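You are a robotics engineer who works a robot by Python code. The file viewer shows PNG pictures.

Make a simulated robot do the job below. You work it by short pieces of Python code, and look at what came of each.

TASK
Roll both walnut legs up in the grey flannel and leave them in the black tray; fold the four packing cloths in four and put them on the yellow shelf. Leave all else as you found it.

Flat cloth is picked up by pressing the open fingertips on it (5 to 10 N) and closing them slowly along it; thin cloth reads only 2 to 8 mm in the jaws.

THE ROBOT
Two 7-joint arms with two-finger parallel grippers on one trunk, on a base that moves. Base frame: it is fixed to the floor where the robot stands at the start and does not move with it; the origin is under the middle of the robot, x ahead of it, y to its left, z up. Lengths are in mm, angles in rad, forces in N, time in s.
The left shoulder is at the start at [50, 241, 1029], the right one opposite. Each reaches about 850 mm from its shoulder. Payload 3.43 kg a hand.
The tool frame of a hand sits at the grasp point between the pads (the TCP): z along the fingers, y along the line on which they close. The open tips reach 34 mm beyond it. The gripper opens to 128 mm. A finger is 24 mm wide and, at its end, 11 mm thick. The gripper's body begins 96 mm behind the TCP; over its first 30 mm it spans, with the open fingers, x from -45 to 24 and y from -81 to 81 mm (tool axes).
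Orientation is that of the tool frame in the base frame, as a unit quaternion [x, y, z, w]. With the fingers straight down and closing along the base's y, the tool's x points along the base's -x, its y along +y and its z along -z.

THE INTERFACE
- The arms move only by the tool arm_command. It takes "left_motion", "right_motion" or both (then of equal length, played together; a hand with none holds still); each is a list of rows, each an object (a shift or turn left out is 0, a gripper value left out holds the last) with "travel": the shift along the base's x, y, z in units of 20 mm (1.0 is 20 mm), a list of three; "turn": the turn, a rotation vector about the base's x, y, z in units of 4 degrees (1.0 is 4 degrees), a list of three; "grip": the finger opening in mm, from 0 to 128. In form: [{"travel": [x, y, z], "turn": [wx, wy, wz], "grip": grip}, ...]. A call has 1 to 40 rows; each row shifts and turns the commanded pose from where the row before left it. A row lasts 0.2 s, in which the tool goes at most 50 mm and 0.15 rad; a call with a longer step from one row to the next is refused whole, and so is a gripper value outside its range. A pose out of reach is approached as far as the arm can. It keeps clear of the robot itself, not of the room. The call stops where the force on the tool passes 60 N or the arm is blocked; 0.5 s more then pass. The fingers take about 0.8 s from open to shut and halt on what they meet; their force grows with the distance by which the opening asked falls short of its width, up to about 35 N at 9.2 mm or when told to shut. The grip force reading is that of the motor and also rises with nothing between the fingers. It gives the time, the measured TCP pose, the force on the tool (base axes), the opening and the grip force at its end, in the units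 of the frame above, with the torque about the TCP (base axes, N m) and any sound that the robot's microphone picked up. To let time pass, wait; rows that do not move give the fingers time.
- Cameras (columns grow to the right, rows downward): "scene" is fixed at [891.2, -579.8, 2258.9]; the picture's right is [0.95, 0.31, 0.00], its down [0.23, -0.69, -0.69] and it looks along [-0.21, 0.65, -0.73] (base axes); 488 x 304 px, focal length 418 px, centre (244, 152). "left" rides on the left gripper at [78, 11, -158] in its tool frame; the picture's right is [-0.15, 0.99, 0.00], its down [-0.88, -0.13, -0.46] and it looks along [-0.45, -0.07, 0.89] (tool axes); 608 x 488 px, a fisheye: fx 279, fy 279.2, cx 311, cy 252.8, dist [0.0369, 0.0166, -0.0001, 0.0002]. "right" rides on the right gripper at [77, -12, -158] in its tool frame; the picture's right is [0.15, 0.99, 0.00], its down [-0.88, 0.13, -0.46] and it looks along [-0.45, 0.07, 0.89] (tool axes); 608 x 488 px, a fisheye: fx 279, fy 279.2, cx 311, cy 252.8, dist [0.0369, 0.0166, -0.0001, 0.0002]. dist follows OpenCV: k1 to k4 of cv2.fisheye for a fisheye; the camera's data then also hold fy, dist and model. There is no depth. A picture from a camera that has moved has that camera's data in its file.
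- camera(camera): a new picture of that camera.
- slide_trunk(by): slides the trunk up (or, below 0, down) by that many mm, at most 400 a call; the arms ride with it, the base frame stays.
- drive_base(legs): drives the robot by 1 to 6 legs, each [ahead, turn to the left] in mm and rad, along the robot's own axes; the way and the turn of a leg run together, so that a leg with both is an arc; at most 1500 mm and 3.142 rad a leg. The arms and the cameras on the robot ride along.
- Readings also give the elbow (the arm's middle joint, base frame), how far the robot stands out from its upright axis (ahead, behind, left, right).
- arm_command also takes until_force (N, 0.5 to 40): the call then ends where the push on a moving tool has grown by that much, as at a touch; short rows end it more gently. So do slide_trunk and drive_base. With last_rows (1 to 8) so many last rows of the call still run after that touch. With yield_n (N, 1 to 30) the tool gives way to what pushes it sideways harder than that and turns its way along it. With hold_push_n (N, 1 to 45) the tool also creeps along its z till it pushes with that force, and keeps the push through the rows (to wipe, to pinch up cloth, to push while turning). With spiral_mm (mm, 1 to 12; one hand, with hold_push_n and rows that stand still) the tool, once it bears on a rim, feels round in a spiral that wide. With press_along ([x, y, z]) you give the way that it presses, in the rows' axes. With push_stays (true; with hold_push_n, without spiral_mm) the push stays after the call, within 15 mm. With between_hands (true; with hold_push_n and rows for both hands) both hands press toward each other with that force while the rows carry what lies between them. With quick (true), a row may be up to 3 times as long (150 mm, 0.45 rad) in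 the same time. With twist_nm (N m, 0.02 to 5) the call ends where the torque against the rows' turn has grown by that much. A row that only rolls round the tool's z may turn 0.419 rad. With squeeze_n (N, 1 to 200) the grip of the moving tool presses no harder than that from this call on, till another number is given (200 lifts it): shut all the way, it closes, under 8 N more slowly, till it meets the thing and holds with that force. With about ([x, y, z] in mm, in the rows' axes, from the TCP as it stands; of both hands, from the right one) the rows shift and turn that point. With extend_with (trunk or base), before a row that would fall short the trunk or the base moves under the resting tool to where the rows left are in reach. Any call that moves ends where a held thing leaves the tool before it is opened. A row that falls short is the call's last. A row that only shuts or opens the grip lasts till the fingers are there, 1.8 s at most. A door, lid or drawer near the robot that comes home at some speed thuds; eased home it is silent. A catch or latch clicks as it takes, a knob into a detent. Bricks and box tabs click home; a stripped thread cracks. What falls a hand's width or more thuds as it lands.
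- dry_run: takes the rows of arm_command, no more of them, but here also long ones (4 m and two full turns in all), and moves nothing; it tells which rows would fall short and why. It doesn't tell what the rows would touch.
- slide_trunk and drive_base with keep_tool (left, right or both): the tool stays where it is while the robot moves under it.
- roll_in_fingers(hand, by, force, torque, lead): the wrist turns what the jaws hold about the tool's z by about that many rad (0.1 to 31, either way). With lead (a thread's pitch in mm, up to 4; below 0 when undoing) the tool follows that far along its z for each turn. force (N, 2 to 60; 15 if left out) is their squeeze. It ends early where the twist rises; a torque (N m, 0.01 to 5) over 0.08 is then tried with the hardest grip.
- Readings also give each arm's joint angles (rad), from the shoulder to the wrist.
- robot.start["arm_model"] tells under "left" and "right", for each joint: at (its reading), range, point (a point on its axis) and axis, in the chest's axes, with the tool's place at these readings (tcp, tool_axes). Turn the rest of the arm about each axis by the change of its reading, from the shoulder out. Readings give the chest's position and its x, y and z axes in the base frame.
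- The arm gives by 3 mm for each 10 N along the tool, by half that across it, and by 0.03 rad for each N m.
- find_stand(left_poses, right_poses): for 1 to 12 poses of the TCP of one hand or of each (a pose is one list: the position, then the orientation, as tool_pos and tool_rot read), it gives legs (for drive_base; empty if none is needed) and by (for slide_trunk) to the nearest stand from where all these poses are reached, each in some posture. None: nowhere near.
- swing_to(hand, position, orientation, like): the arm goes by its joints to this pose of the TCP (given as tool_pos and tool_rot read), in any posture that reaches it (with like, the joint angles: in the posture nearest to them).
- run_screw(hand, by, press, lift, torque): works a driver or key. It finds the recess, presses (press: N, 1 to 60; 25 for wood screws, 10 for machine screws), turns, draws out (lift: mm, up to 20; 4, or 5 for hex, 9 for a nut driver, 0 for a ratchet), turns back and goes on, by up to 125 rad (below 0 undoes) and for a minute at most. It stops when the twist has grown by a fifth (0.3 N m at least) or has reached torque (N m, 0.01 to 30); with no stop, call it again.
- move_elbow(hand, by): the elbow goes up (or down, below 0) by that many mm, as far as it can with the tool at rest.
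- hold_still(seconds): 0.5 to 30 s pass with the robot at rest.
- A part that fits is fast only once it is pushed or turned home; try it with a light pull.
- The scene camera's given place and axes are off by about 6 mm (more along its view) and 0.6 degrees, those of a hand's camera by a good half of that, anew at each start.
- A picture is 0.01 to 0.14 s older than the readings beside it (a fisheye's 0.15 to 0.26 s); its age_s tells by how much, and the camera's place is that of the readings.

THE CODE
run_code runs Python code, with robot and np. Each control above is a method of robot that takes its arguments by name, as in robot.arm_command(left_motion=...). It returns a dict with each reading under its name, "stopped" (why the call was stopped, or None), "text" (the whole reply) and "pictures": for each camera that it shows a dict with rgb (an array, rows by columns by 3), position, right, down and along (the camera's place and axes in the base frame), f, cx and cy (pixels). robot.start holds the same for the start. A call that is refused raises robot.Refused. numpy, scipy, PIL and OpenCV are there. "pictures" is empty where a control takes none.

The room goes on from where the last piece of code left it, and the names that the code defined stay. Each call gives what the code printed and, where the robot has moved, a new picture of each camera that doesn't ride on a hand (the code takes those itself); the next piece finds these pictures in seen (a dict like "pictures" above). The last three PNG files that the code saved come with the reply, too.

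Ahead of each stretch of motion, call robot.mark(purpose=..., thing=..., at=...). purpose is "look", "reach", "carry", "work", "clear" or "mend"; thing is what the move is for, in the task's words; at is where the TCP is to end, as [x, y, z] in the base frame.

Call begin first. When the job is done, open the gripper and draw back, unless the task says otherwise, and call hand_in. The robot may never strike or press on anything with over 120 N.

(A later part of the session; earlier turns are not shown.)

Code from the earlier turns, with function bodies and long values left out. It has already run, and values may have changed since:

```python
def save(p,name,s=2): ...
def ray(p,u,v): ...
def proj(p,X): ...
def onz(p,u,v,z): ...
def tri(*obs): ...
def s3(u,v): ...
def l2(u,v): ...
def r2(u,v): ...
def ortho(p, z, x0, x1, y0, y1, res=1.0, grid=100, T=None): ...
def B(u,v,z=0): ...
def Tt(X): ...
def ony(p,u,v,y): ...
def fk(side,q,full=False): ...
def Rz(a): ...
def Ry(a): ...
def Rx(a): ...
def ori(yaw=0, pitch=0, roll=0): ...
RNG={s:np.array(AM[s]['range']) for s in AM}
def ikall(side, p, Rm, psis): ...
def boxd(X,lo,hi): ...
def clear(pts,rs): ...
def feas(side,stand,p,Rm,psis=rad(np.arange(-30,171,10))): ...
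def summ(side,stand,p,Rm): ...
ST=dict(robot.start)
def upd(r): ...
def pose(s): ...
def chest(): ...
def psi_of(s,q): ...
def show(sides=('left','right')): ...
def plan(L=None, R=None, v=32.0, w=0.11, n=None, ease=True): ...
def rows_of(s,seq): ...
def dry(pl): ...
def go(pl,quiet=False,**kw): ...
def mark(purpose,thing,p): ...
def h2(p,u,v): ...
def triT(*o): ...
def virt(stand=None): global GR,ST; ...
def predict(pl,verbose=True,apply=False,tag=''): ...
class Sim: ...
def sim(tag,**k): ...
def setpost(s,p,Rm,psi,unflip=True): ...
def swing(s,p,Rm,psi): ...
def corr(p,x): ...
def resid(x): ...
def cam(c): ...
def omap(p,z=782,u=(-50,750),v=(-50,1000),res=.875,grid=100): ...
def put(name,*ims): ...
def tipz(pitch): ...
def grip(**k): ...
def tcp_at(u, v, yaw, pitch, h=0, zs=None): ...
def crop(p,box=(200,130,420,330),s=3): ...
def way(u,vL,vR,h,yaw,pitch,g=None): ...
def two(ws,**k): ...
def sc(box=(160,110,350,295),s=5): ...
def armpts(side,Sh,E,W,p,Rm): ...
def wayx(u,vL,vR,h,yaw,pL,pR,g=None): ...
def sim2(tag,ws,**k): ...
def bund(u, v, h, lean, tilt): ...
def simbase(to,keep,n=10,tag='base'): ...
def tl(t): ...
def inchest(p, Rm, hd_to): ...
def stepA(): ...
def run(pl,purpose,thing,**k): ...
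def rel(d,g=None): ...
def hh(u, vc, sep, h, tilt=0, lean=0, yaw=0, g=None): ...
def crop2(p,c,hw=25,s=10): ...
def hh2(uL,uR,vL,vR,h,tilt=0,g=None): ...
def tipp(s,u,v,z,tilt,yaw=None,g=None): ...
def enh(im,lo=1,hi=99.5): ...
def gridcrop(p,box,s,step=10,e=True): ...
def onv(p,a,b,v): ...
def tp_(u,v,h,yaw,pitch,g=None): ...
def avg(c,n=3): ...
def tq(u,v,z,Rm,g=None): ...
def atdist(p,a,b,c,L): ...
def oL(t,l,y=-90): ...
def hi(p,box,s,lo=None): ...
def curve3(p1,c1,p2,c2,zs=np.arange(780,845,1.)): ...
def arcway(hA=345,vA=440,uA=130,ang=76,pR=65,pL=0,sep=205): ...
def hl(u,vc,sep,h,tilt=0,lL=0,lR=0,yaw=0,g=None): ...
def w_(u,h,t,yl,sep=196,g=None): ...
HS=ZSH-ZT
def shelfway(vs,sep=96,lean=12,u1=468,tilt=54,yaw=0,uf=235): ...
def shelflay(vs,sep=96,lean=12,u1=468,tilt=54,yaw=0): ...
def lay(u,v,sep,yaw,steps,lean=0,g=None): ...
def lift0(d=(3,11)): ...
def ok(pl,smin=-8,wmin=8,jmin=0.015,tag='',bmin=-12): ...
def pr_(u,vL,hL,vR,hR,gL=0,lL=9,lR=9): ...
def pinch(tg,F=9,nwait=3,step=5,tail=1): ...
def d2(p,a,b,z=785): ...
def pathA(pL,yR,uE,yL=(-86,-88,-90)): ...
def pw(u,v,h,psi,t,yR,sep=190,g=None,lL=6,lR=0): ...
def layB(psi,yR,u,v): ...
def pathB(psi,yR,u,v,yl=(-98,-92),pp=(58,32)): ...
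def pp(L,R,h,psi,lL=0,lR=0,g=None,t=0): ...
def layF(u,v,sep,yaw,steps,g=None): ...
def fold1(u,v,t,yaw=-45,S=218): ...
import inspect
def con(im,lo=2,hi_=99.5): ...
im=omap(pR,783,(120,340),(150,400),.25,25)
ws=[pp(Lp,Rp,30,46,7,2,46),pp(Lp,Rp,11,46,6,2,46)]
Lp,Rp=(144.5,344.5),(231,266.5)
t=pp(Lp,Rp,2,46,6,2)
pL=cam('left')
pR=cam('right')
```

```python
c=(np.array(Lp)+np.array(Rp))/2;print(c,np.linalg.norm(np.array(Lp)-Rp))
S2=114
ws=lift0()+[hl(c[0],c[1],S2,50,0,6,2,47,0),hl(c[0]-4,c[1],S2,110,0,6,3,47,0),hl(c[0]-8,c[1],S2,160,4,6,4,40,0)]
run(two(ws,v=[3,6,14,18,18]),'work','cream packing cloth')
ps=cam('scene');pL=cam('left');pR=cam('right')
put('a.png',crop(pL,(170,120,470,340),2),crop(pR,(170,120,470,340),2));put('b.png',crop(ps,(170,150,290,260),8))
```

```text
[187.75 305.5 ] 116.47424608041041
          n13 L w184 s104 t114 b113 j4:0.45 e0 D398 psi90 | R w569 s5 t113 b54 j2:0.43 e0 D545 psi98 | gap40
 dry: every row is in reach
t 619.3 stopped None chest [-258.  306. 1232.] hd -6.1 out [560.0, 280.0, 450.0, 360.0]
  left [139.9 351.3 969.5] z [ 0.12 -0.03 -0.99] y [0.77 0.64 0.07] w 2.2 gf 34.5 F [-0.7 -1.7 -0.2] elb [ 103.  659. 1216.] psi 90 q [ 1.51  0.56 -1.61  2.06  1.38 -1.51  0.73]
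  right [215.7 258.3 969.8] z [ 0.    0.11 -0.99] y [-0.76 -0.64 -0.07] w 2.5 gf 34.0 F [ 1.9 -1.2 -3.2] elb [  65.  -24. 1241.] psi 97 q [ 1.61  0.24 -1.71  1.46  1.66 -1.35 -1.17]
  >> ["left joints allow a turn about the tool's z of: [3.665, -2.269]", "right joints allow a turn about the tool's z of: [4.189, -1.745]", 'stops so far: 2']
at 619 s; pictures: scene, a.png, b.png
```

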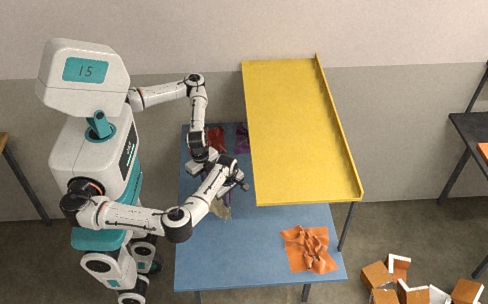

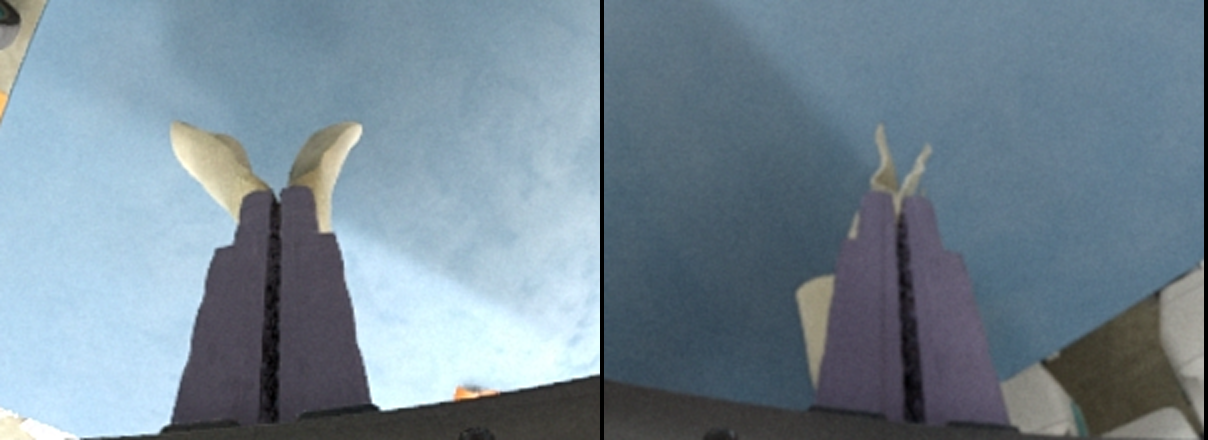

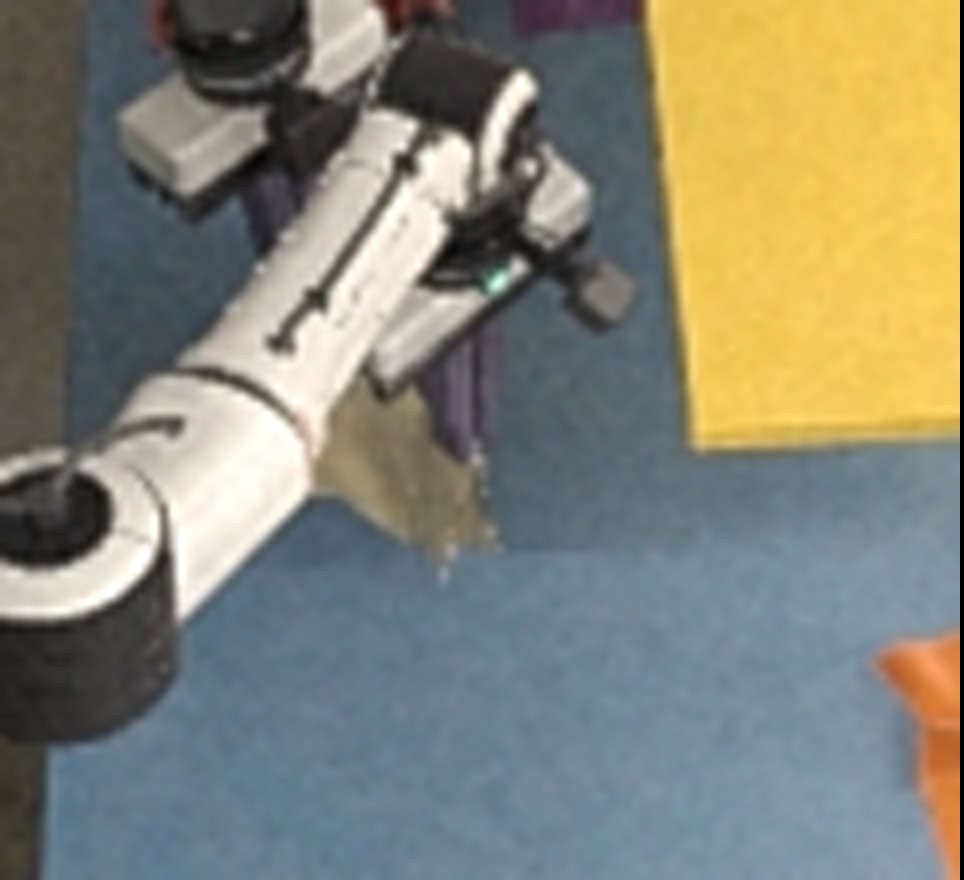

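```python
for vs in (200,230):
  with Sim():
    ws=[hl(172,285,S2,215,14,7,6,20,0),hl(180,250,S2,300,24,8,8,4,0)]+shelfway(vs,S2,8)
    pl=two(ws,v=22);predict(pl,apply=True,tag='way')
    pl=two(shelflay(vs,S2,8),v=14);predict(pl,apply=True,tag='lay')
    pl=two([hl(348,vs,S2,HS+22,58,8,8,0,20),hl(322,vs,S2,HS+44,56,8,8,0,20),hl(260,vs,S2,HS+70,50,8,8,0,20)],v=14);predict(pl,apply=True,tag='off')
```

```text
way      n30 L w187 s100 t267 b73 j6:0.29 e0 D526 psi96 | R w598 s18 t267 b87 j4:0.40 e0 D513 psi93 | gap47
 lay      n13 L w250 s66 t396 b75 j6:0.56 e0 D521 psi101 | R w746 s66 t396 b104 j4:0.54 e0 D509 psi95 | gap62
 off      n10 L w250 s87 t398 b86 j6:0.36 e0 D402 psi101 | R w746 s87 t398 b136 j4:0.42 e0 D370 psi95 | gap62
 way      n30 L w187 s100 t267 b85 j6:0.28 e0 D512 psi94 | R w598 s18 t267 b87 j4:0.41 e0 D517 psi95 | gap47
 lay      n13 L w220 s66 t396 b86 j6:0.56 e0 D508 psi98 | R w716 s66 t396 b96 j4:0.56 e0 D512 psi97 | gap62
 off      n10 L w220 s87 t398 b99 j6:0.35 e0 D385 psi99 | R w716 s87 t398 b127 j4:0.44 e0 D375 psi98 | gap62
at 619 s; pictures: none, as the robot has not moved
```

```python
vs=200
ws=[hl(172,285,S2,215,14,7,6,20,0),hl(180,245,S2,300,24,8,8,4,0)]+shelfway(vs,S2,8,u1=492)[:-1]+[hl(492,vs,S2,HS+128,58,8,8,0)]
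run(two(ws,v=22),'carry','cream packing cloth')
ps=cam('scene');pL=cam('left');pR=cam('right')
put('a.png',crop(pL,(120,100,520,400),1.5),crop(pR,(120,100,520,400),1.5));put('b.png',crop(ps,(230,110,370,220),7))
```

```text
n31 L w187 s100 t268 b66 j6:0.29 e0 D549 psi95 | R w598 s18 t268 b87 j4:0.40 e0 D539 psi92 | gap47
 dry: every row is in reach
t 626.6 stopped None chest [-258.  306. 1232.] hd -6.1 out [770.0, 280.0, 330.0, 400.0]
  left [ 463.3  261.7 1307.5] z [ 0.84 -0.14 -0.52] y [0.53 0.   0.85] w 2.2 gf 34.7 F [ 0.8  0.6 -1.9] elb [ 106.  535. 1344.] psi 95 q [ 1.94  0.14 -1.51  1.04  1.04 -1.19 -0.55]
  right [ 463.4  138.  1306.4] z [ 0.84  0.14 -0.52] y [-0.53  0.   -0.85] w 2.5 gf 35.3 F [-1. -0. -1.] elb [  31.  -61. 1338.] psi 92 q [ 1.93  0.37 -1.53  1.12  1.27 -0.98 -0.87]
  >> ["left joints allow a turn about the tool's z of: [2.443, -4.189]", "right joints allow a turn about the tool's z of: [4.014, -2.094]", 'stops so far: 2']
at 627 s; pictures: scene, a.png, b.png
```

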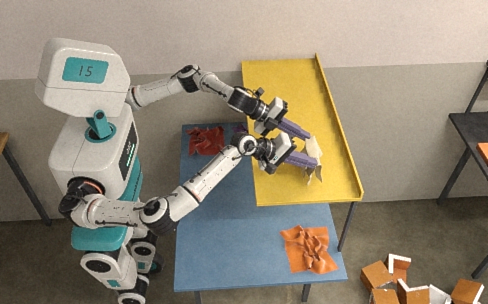

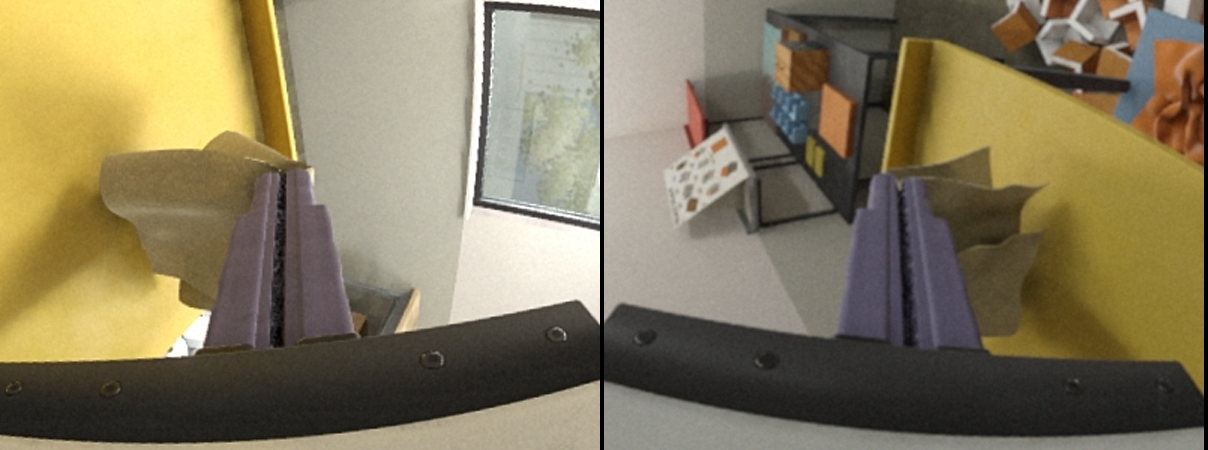

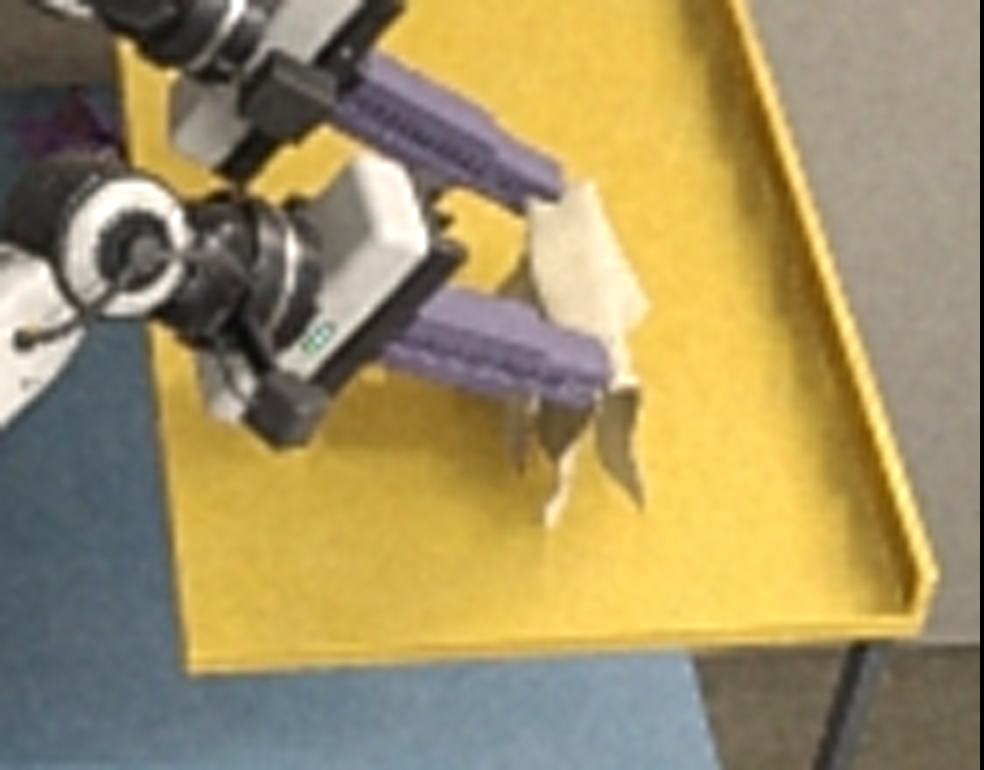

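```python
ws=[hl(492-d,vs,S2,HS+h,t,8,8,0) for d,h,t in((26,110,58),(58,90,58),(98,56,58),(134,27,56),(144,20,56))]
run(two(ws,v=[14,16,16,14,8]),'carry','cream packing cloth')
ps=cam('scene');pL=cam('left');pR=cam('right')
put('a.png',crop(pL,(120,100,520,400),1.5),crop(pR,(120,100,520,400),1.5));put('b.png',crop(ps,(230,110,370,220),7))
```

```text
n15 L w250 s73 t402 b68 j2:0.56 e0 D544 psi100 | R w746 s73 t402 b96 j4:0.57 e0 D533 psi96 | gap62
 dry: every row is in reach
t 630.9 stopped None chest [-258.  306. 1232.] hd -6.1 out [630.0, 280.0, 380.0, 490.0]
  left [ 319.9  261.8 1200.9] z [ 0.82 -0.14 -0.55] y [0.56 0.   0.83] w 2.2 gf 35.0 F [0.4 0.9 0.4] elb [ 108.  595. 1324.] psi 101 q [ 1.89  0.34 -1.6   1.82  0.9  -1.44  0.  ]
  right [ 320.5  137.9 1201.1] z [ 0.82  0.14 -0.55] y [-0.56  0.01 -0.83] w 2.5 gf 34.8 F [ 0.7  1.2 -0.6] elb [ -23. -155. 1309.] psi 96 q [ 1.9   0.73 -1.63  1.94  1.   -1.1  -0.33]
  >> ["left joints allow a turn about the tool's z of: [3.316, -4.014]", "right joints allow a turn about the tool's z of: [4.538, -3.142]", 'stops so far: 2']
at 631 s; pictures: scene, a.png, b.png
```

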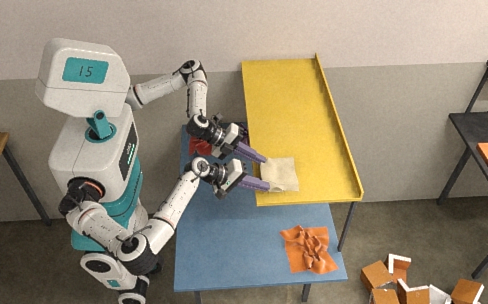

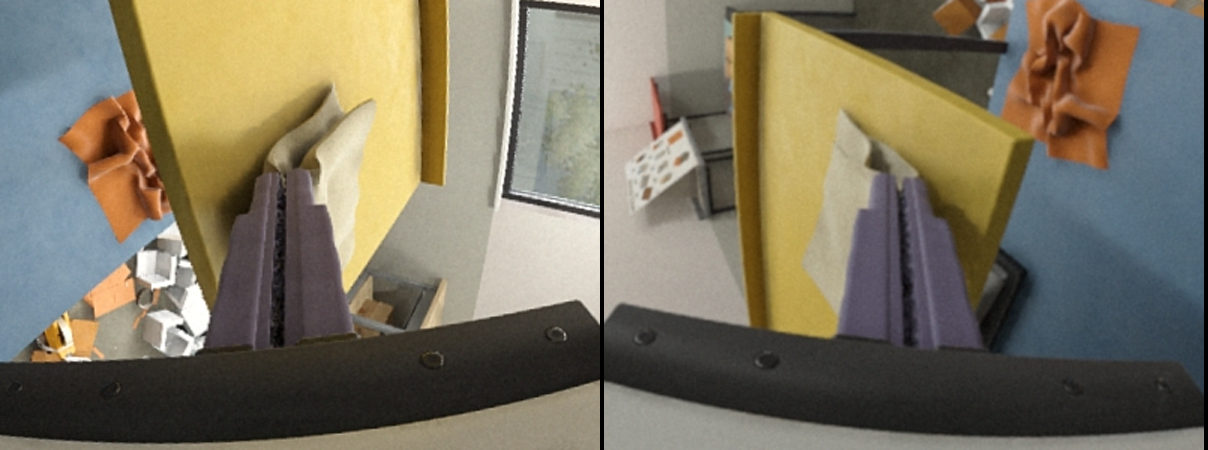

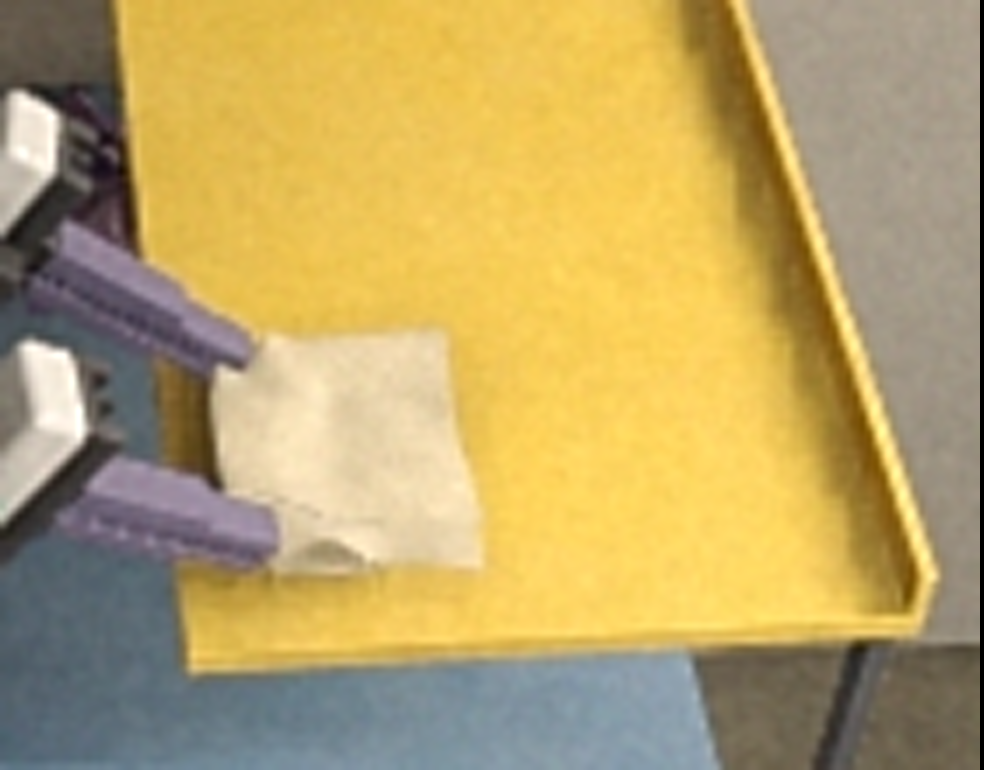

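```python
ws=[hl(350,vs,S2,HS+21,56,8,8,0,16),hl(350,vs,S2,HS+21,56,8,8,0,16),hl(322,vs,S2+4,HS+36,56,8,8,0,16),hl(270,vs+10,S2+20,HS+62,52,8,8,0,16)]
pl=two(ws,v=[8,1,10,16])
for s in pl: pl[s]=[pl[s][0]]*2+pl[s]
run(pl,'clear','cream packing cloth')
ps=avg('scene',4);pL=cam('left');pR=cam('right')
put('a.png',crop(pL,(120,100,520,400),1.5),crop(pR,(120,100,520,400),1.5));put('b.png',omap(ps,1168,(280,560),(70,350),.35,25))
```

```text
n12 L w233 s86 t403 b92 j6:0.39 e0 D409 psi101 | R w746 s86 t403 b134 j4:0.40 e0 D379 psi96 | gap62
 dry: every row is in reach
t 633.7 stopped None chest [-258.  306. 1232.] hd -6.1 out [560.0, 280.0, 400.0, 510.0]
  left [ 243.1  282.1 1245. ] z [ 0.78 -0.13 -0.61] y [ 0.62 -0.    0.79] w 15.8 gf 0.1 F [ 2.7  1.1 -1.5] elb [  94.  610. 1354.] psi 100 q [ 1.99  0.39 -1.45  1.99  1.12 -1.63  0.04]
  right [ 243.2  138.6 1245.5] z [ 0.78  0.14 -0.61] y [-0.62 -0.   -0.79] w 16.6 gf 0.1 F [ 0.1  0.4 -2.4] elb [ -52. -168. 1340.] psi 96 q [ 2.05  0.8  -1.55  2.11  1.24 -1.28 -0.33]
  >> ["left joints allow a turn about the tool's z of: [3.142, -3.142]", "right joints allow a turn about the tool's z of: [3.84, -2.793]", 'stops so far: 2']
at 634 s; pictures: scene, a.png, b.png
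```

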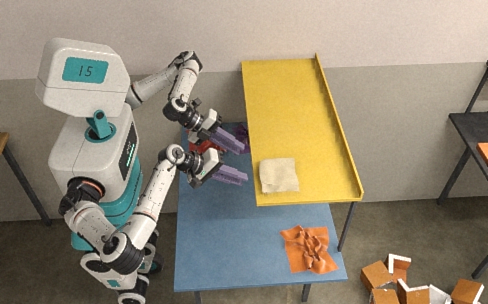

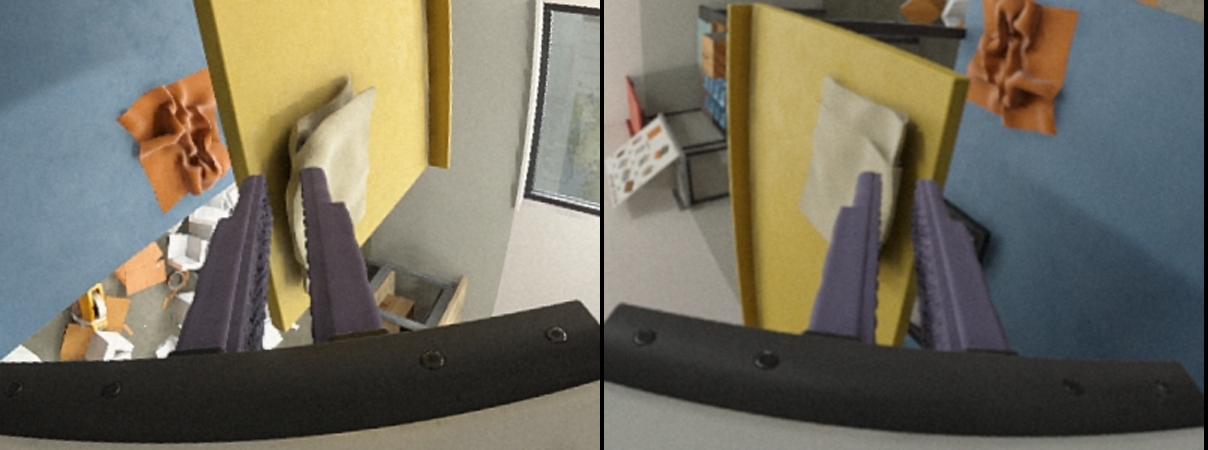

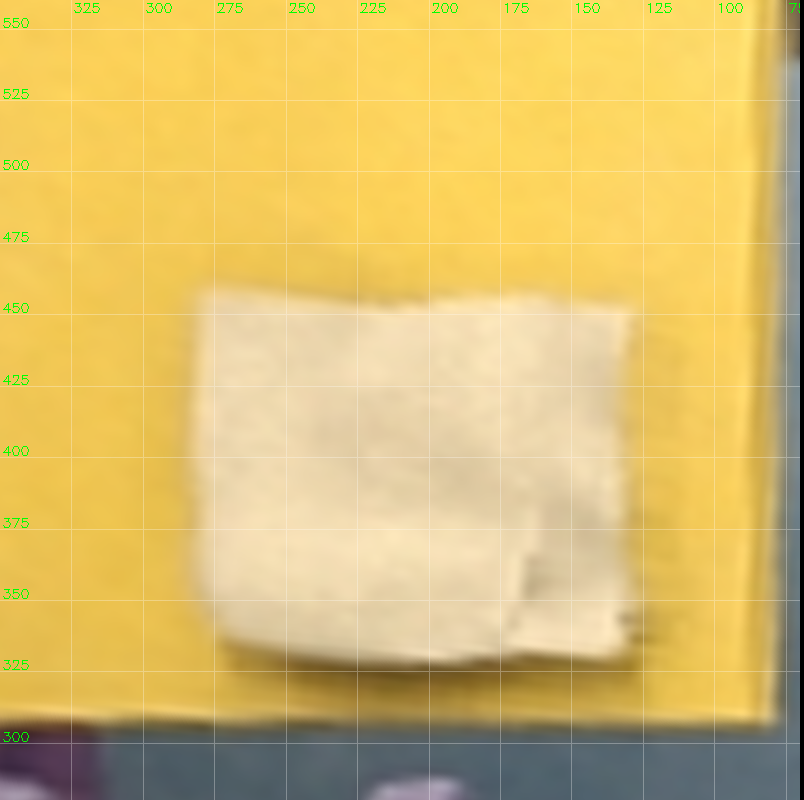

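```python
pR=avg('right',4);pL=avg('left',4)
put('a.png',omap(ps,784,(380,680),(-20,280),.5,50),omap(pR,784,(380,680),(-20,280),.5,50))
put('b.png',omap(pL,784,(380,680),(-20,280),.5,50))
```

```text
at 634 s; pictures: a.png, b.png
```

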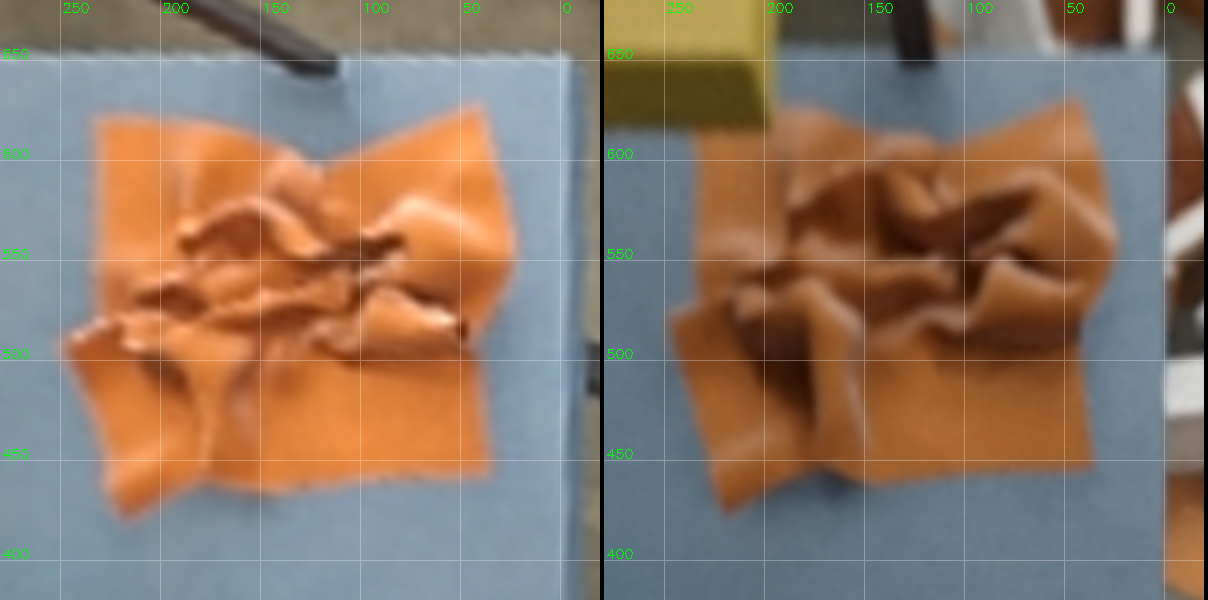

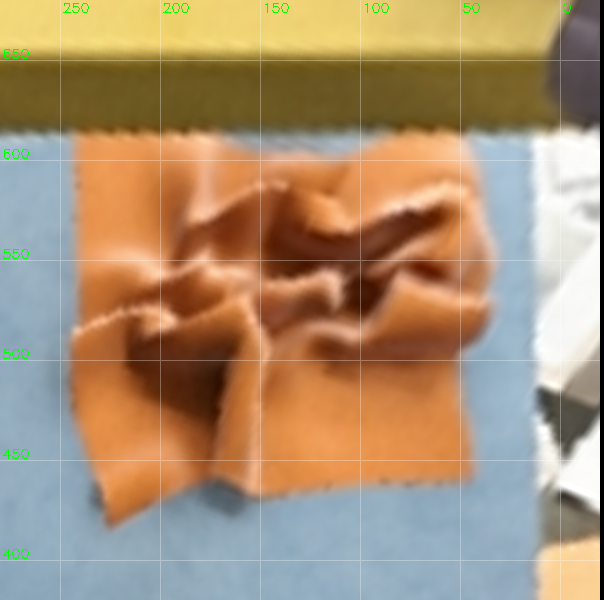

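```python
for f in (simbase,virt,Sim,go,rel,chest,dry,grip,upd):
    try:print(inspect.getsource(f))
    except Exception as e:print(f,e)
print(RNG['left'])
for s in('left','right'):
    C,Rc=chest();p,Rm,pts,ax=fk(s,np.array(ST[s+'_joint angles']),True);print(s,(C+pts@Rc.T).round(),np.linalg.norm(pts[3]-pts[1]),np.linalg.norm(pts[5]-pts[3]))
put('a.png',crop(pL,(180,130,290,260),7),crop(pR,(400,80,510,210),7))
```

```text
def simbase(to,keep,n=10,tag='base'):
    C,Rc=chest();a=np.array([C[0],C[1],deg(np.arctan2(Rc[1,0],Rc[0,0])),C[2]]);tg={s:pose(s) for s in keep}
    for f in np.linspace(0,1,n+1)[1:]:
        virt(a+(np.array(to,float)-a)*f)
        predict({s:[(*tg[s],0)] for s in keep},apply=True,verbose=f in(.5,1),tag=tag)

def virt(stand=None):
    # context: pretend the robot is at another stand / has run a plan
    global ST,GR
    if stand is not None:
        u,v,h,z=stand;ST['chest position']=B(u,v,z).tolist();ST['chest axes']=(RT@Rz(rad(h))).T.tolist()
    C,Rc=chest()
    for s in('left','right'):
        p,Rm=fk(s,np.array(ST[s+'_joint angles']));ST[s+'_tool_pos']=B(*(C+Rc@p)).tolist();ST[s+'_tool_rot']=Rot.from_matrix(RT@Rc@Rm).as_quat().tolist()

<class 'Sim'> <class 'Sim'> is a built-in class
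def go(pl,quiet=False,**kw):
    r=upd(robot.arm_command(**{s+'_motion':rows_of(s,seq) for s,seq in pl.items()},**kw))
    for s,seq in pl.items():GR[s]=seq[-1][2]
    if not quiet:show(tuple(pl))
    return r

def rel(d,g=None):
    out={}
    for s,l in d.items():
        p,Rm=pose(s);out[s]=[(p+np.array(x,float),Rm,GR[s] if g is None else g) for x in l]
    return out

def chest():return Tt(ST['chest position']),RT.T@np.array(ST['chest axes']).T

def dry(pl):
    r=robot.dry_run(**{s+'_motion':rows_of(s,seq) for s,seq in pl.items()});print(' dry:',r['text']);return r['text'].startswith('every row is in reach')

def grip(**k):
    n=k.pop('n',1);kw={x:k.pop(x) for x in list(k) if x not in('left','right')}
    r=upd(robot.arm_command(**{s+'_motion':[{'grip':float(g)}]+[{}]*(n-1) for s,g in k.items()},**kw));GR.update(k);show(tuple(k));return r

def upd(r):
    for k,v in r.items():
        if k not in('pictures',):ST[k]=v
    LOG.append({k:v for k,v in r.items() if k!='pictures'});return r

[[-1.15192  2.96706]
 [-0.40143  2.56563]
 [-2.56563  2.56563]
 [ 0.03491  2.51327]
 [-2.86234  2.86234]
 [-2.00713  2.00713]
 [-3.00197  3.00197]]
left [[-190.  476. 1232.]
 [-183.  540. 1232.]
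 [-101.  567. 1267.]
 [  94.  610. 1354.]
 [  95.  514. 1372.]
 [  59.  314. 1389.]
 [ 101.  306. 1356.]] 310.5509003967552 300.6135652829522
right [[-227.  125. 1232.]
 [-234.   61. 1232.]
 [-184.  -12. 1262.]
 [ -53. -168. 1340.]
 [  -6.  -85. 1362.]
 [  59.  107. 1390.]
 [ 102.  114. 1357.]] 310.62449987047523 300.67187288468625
at 634 s; pictures: a.png
```

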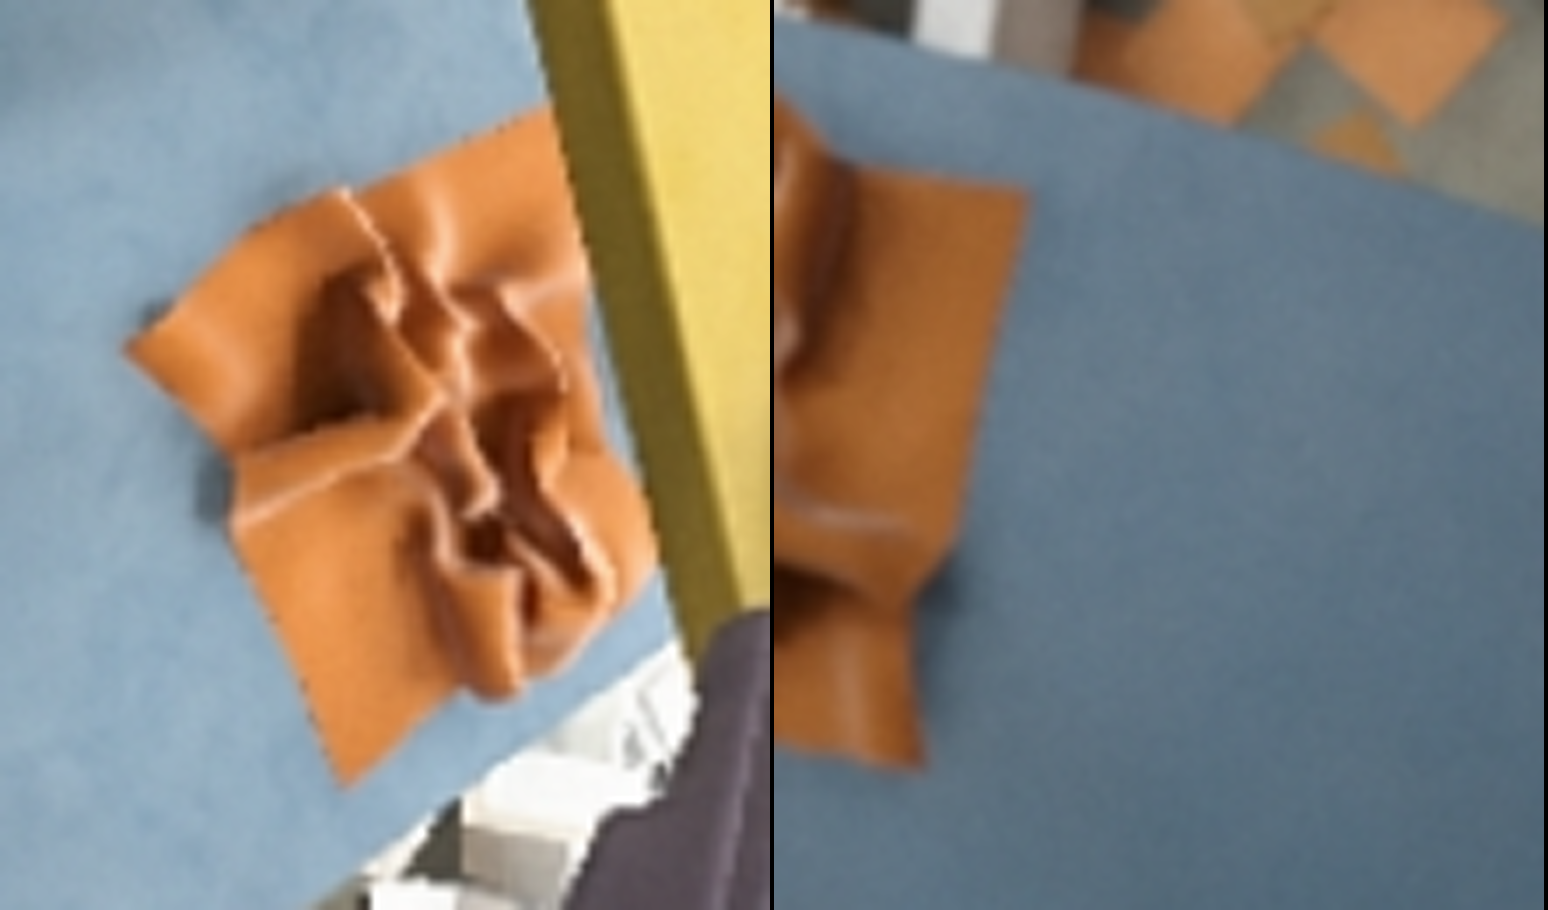

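```python
def wO():
    L=[tp_(290,285,200,-45,42,30),tp_(385,245,95,-55,41,40),tp_(430,222,48,-55,40,40)]
    R=[tp_(235,130,250,80,22,16),tp_(195,125,170,88,10,30),tp_(180,130,130,90,6,40)]
    return L,R
for dz in(-120,-150,-180):
  with Sim():
    virt((-258,306,-6.1,1232+dz))
    L,R=wO();predict(plan(L,R,v=24),apply=True,tag=str(dz))
    predict(plan([tp_(446,210,2,-55,40,40)],v=10),apply=True,tag='pinch')
    predict(plan([tp_(430,225,30,-55,40,0),tp_(300,335,45,-70,25,0),tp_(170,430,35,-90,6,0)],v=20),apply=True,tag='drag')
    predict(plan(R=[tp_(170,215,3,90,4,40)],v=20),apply=True,tag='pinchR')
    S=216
    ws=[hl(170,325,S,120,6,5,5),hl(212,335,S,262,26,5,5),hl(290,335,S,226,42,5,5),hl(278,335,S,192,38,5,5),hl(198,335,S,114,22,4,4),hl(113,335,S,42,4,3,3),hl(74,335,S,28,-6,2,2),hl(82,335,S,13,-8,2,2)]
    predict(two(ws,v=20),apply=True,tag='flat')
```

```text
-120     n21 L w152 s7 t118 b86 j6:0.38 e0 D548 psi76 | R w748 s-8 t241 b128 j4:0.43 e0 D482 psi96 | gap87
 pinch    n7 L w271 s53 t72 b71 j2:0.57 e0 D575 psi74 | gap134
 drag     n19 L w108 s26 t80 b75 j4:0.51 e0 D568 psi87 | gap144
 pinchR   n10 R w663 s74 t114 b101 j6:0.52 e0 D430 psi99 | gap149
 flat     n34 L w89 s36 t115 b84 j4:0.23 e0 D360 psi87 | R w645 s36 t115 b97 j4:0.51 e0 D426 psi99 | gap131
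 -150     n21 L w156 s7 t118 b88 j6:0.38 e0 D545 psi75 | R w748 s-8 t241 b125 j6:0.38 e0 D493 psi95 | gap87
 pinch    n7 L w269 s53 t72 b74 j2:0.59 e0 D569 psi74 | gap134
 drag     n19 L w109 s26 t80 b78 j6:0.46 e0 D563 psi85 | gap144
 pinchR   n10 R w663 s74 t114 b102 j6:0.46 e0 D427 psi99 | gap149
 flat     n34 L w92 s36 t115 b84 j6:0.19 e0 D360 psi86 | R w645 s36 t115 b97 j6:0.47 e0 D424 psi99 | gap131
 -180     n21 L w161 s7 t118 b89 j6:0.38 e0 D543 psi75 | R w748 s-7 t241 b120 j6:0.31 e0 D506 psi95 | gap87
 pinch    n7 L w268 s53 t72 b77 j2:0.60 e0 D565 psi74 | gap134
 drag     n19 L w110 s26 t80 b80 j6:0.39 e0 D560 psi84 | gap144
 pinchR   n10 R w663 s74 t114 b102 j6:0.41 e0 D433 psi99 | gap149
 flat     n34 L w94 s36 t115 b84 j6:0.13 e0 D371 psi85 | R w645 s36 t115 b96 j6:0.43 e0 D429 psi100 | gap131
at 634 s; pictures: none, as the robot has not moved
```

```python
mark('reach','orange packing cloth',tp_(430,222,48,-55,40)[0])
upd(robot.slide_trunk(by=-120));show()
L=[tp_(272,290,205,-45,42,30),tp_(385,245,95,-55,41,40),tp_(430,222,48,-55,40,40)]
R=[tp_(205,130,250,80,22,16),tp_(180,120,175,88,10,30),tp_(175,130,140,90,6,40)]
run(plan(L,R,v=[26,24,14]),'reach','orange packing cloth')
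pL=avg('left',3);pR=avg('right',3);ps=cam('scene')
put('a.png',pL['rgb'],pR['rgb']);put('b.png',omap(pL,784,(390,540),(130,280),.25,25),omap(ps,784,(390,540),(130,280),.25,25))
```

```text
t 635.6 stopped None chest [-258.  306. 1113.] hd -6.1 out [560.0, 280.0, 400.0, 510.0]
  left [ 243.4  281.9 1125.3] z [ 0.78 -0.13 -0.61] y [ 0.62 -0.    0.79] w 15.8 gf 0.1 F [ 1.6  0.7 -0.5] elb [  93.  610. 1237.] psi 101 q [ 2.    0.39 -1.46  1.98  1.13 -1.62  0.04]
  right [ 242.9  138.5 1125.8] z [ 0.78  0.14 -0.61] y [-0.62 -0.   -0.79] w 16.6 gf 0.0 F [ 0.1 -0.  -2.7] elb [ -54. -168. 1220.] psi 96 q [ 2.05  0.8  -1.55  2.11  1.24 -1.27 -0.33]
  >> ['stops so far: 2']
          n24 L w143 s9 t118 b86 j6:0.39 e0 D548 psi77 | R w748 s22 t251 b128 j4:0.42 e0 D453 psi96 | gap87
 dry: every row is in reach
t 641.6 stopped None chest [-258.  306. 1113.] hd -6.1 out [720.0, 280.0, 380.0, 480.0]
  left [417.4 241.1 856.7] z [ 0.37 -0.53 -0.76] y [0.82 0.57 0.  ] w 40.0 gf 0.2 F [ 2.8  0.4 -1.1] elb [ 117.  579. 1041.] psi 76 q [ 1.32  0.29 -1.35  1.06  1.38 -0.87 -0.15]
  right [175.6 126.4 956.6] z [-0.    0.1  -0.99] y [-1.  0.  0.] w 40.3 gf 0.0 F [-0.4 -0.1 -1.9] elb [  -3. -139. 1172.] psi 95 q [ 1.81  0.66 -1.63  1.76  1.83 -1.54 -0.57]
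  >> ["left joints allow a turn about the tool's z of: [2.793, -3.142]", "right joints allow a turn about the tool's z of: [3.665, -2.443]", 'stops so far: 2']
at 642 s; pictures: scene, a.png, b.png
```

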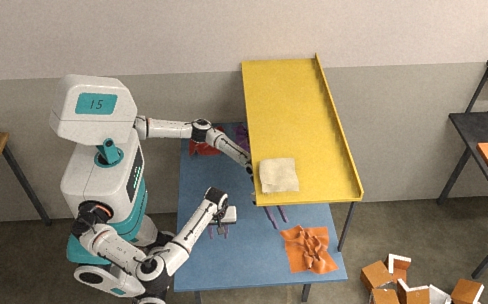

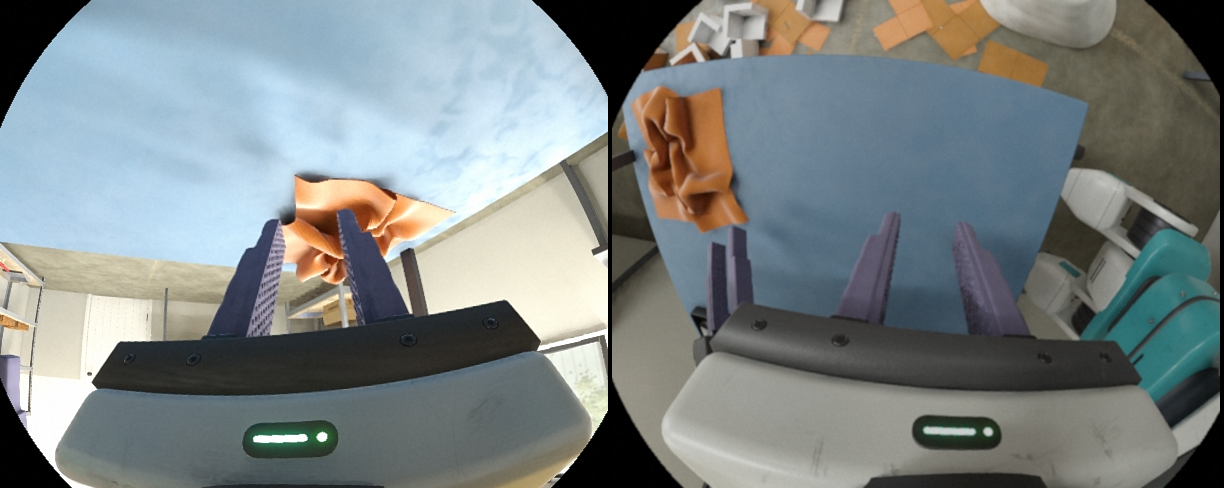

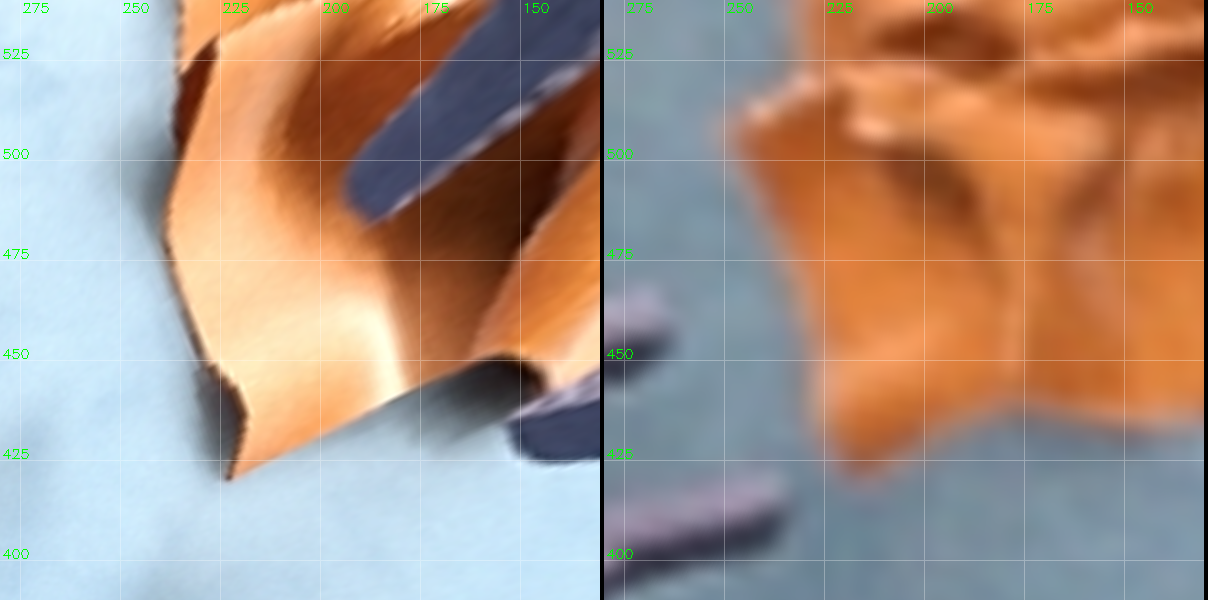

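```python
run(plan([tp_(452,213,27,-56,42,40),tp_(456,210,17,-56,42,40)],v=[12,7]),'reach','orange packing cloth',quiet=True)
pinch({'left':tp_(456,210,8,-56,42)[0]},F=9)
pL=cam('left');ps=cam('scene')
put('a.png',crop(pL,(200,130,460,320),3),crop(ps,(250,200,345,285),7))
```

```text
n6 L w272 s54 t80 b70 j2:0.56 e0 D579 psi72 | gap145
 dry: every row is in reach
t 646.4 stopped None chest [-259.  306. 1113.] hd -6.1 out [740.0, 280.0, 340.0, 480.0]
  left [444.7 227.8 814.7] z [ 0.39 -0.56 -0.74] y [0.83 0.56 0.01] w 2.2 gf 35.0 F [2.6 0.6 8.9] elb [ 113.  535. 1018.] psi 71 q [ 1.24  0.15 -1.29  0.76  1.44 -0.78 -0.4 ]
  >> ["left joints allow a turn about the tool's z of: [2.443, -3.491]", 'stops so far: 2']
at 646 s; pictures: scene, a.png
```

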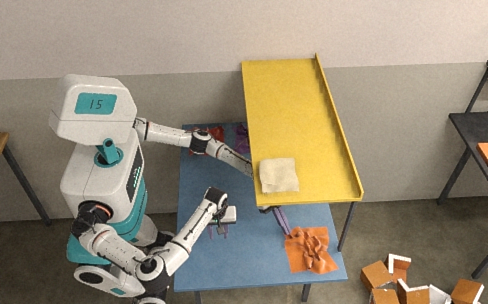

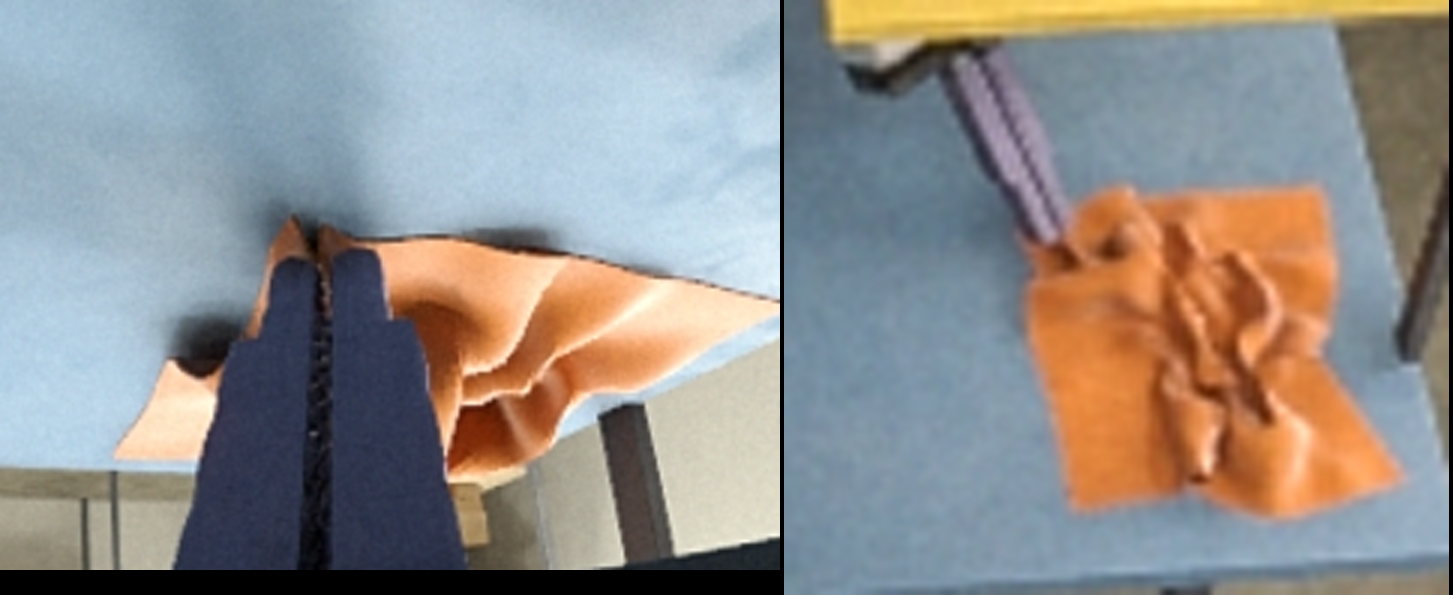

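```python
p,Rm=pose('left')
L=[(p+[0,0,3],Rm,0),(p+[-3,3,11],Rm,0),tp_(420,238,30,-57,42,0),tp_(290,325,34,-72,38,0),tp_(190,405,32,-86,32,0),tp_(160,445,28,-90,30,0)]
run(plan(L,v=[3,6,14,22,22,16]),'carry','orange packing cloth')
pL=avg('left',3);pR=avg('right',3);ps=cam('scene')
put('a.png',pL['rgb'],pR['rgb']);put('b.png',omap(pR,784,(80,480),(120,520),.66,50),omap(ps,784,(80,480),(120,520),.66,50))
```

```text
n23 L w37 s66 t71 b68 j4:0.47 e0 D581 psi87 | gap164
 dry: every row is in reach
t 651.3 stopped None chest [-258.  306. 1112.] hd -6.1 out [520.0, 280.0, 590.0, 480.0]
  left [158.3 462.8 830.2] z [-0.01 -0.49 -0.87] y [ 1.   -0.   -0.01] w 2.2 gf 35.1 F [-0.2  0.4 -3.3] elb [ -34.  807. 1057.] psi 86 q [ 1.1   1.19 -1.28  2.04  1.69 -1.12 -0.72]
  >> ["left joints allow a turn about the tool's z of: [2.269, -3.665]", 'stops so far: 2']
at 651 s; pictures: scene, a.png, b.png
```

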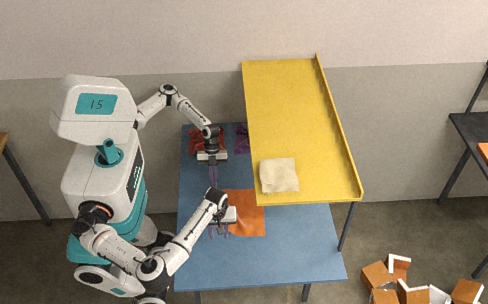

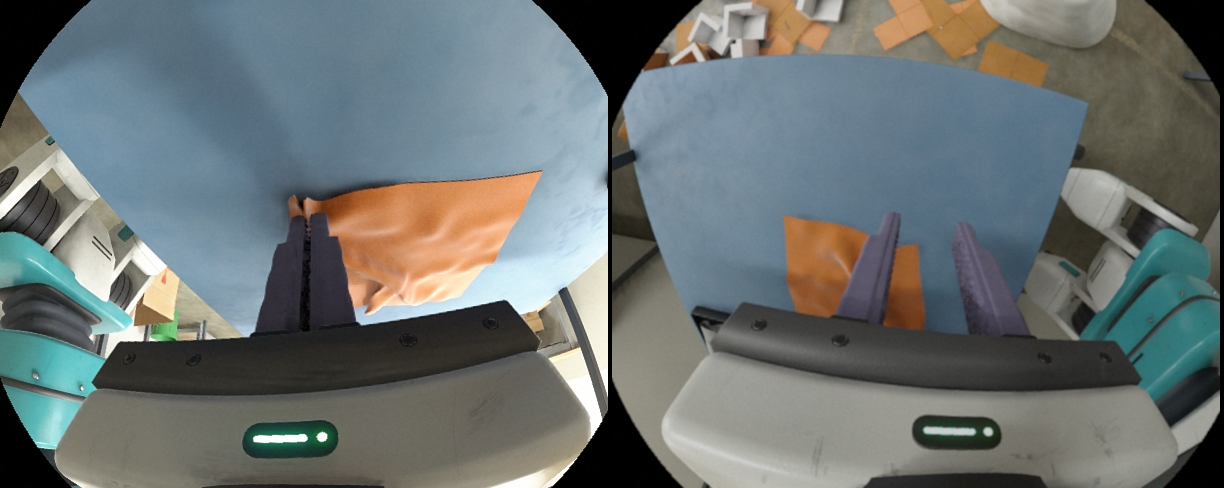

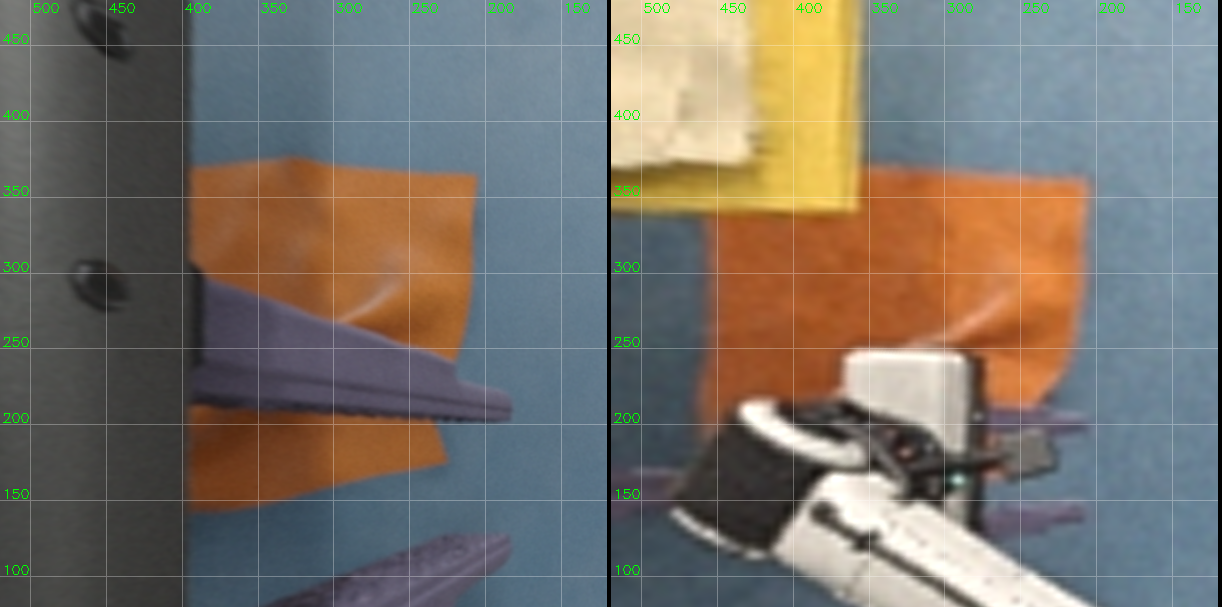

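```python
run(plan(R=[tp_(190,215,80,98,6,40),tp_(196,243,45,100,6,40)],v=[20,12]),'reach','orange packing cloth')
pL=avg('left',3);pR=avg('right',3);ps=cam('scene')
put('a.png',crop(pR,(120,100,480,340),3));put('b.png',omap(pR,784,(140,340),(170,320),.25,25),omap(pL,784,(140,340),(170,320),.25,25))
```

```text
n11 R w633 s58 t156 b91 j6:0.48 e0 D462 psi97 | gap197
 dry: every row is in reach
t 653.9 stopped None chest [-258.  306. 1113.] hd -6.1 out [530.0, 280.0, 590.0, 380.0]
  right [196.2 239.2 859.8] z [-0.02  0.1  -0.99] y [-0.98 -0.18  0.  ] w 40.3 gf 0.1 F [ 0.3 -1.2 -0.5] elb [  57.  -47. 1127.] psi 97 q [ 1.62  0.31 -1.7   1.56  1.69 -1.38 -0.62]
  >> ["right joints allow a turn about the tool's z of: [3.665, -2.269]", 'stops so far: 2']
at 654 s; pictures: scene, a.png, b.png
```

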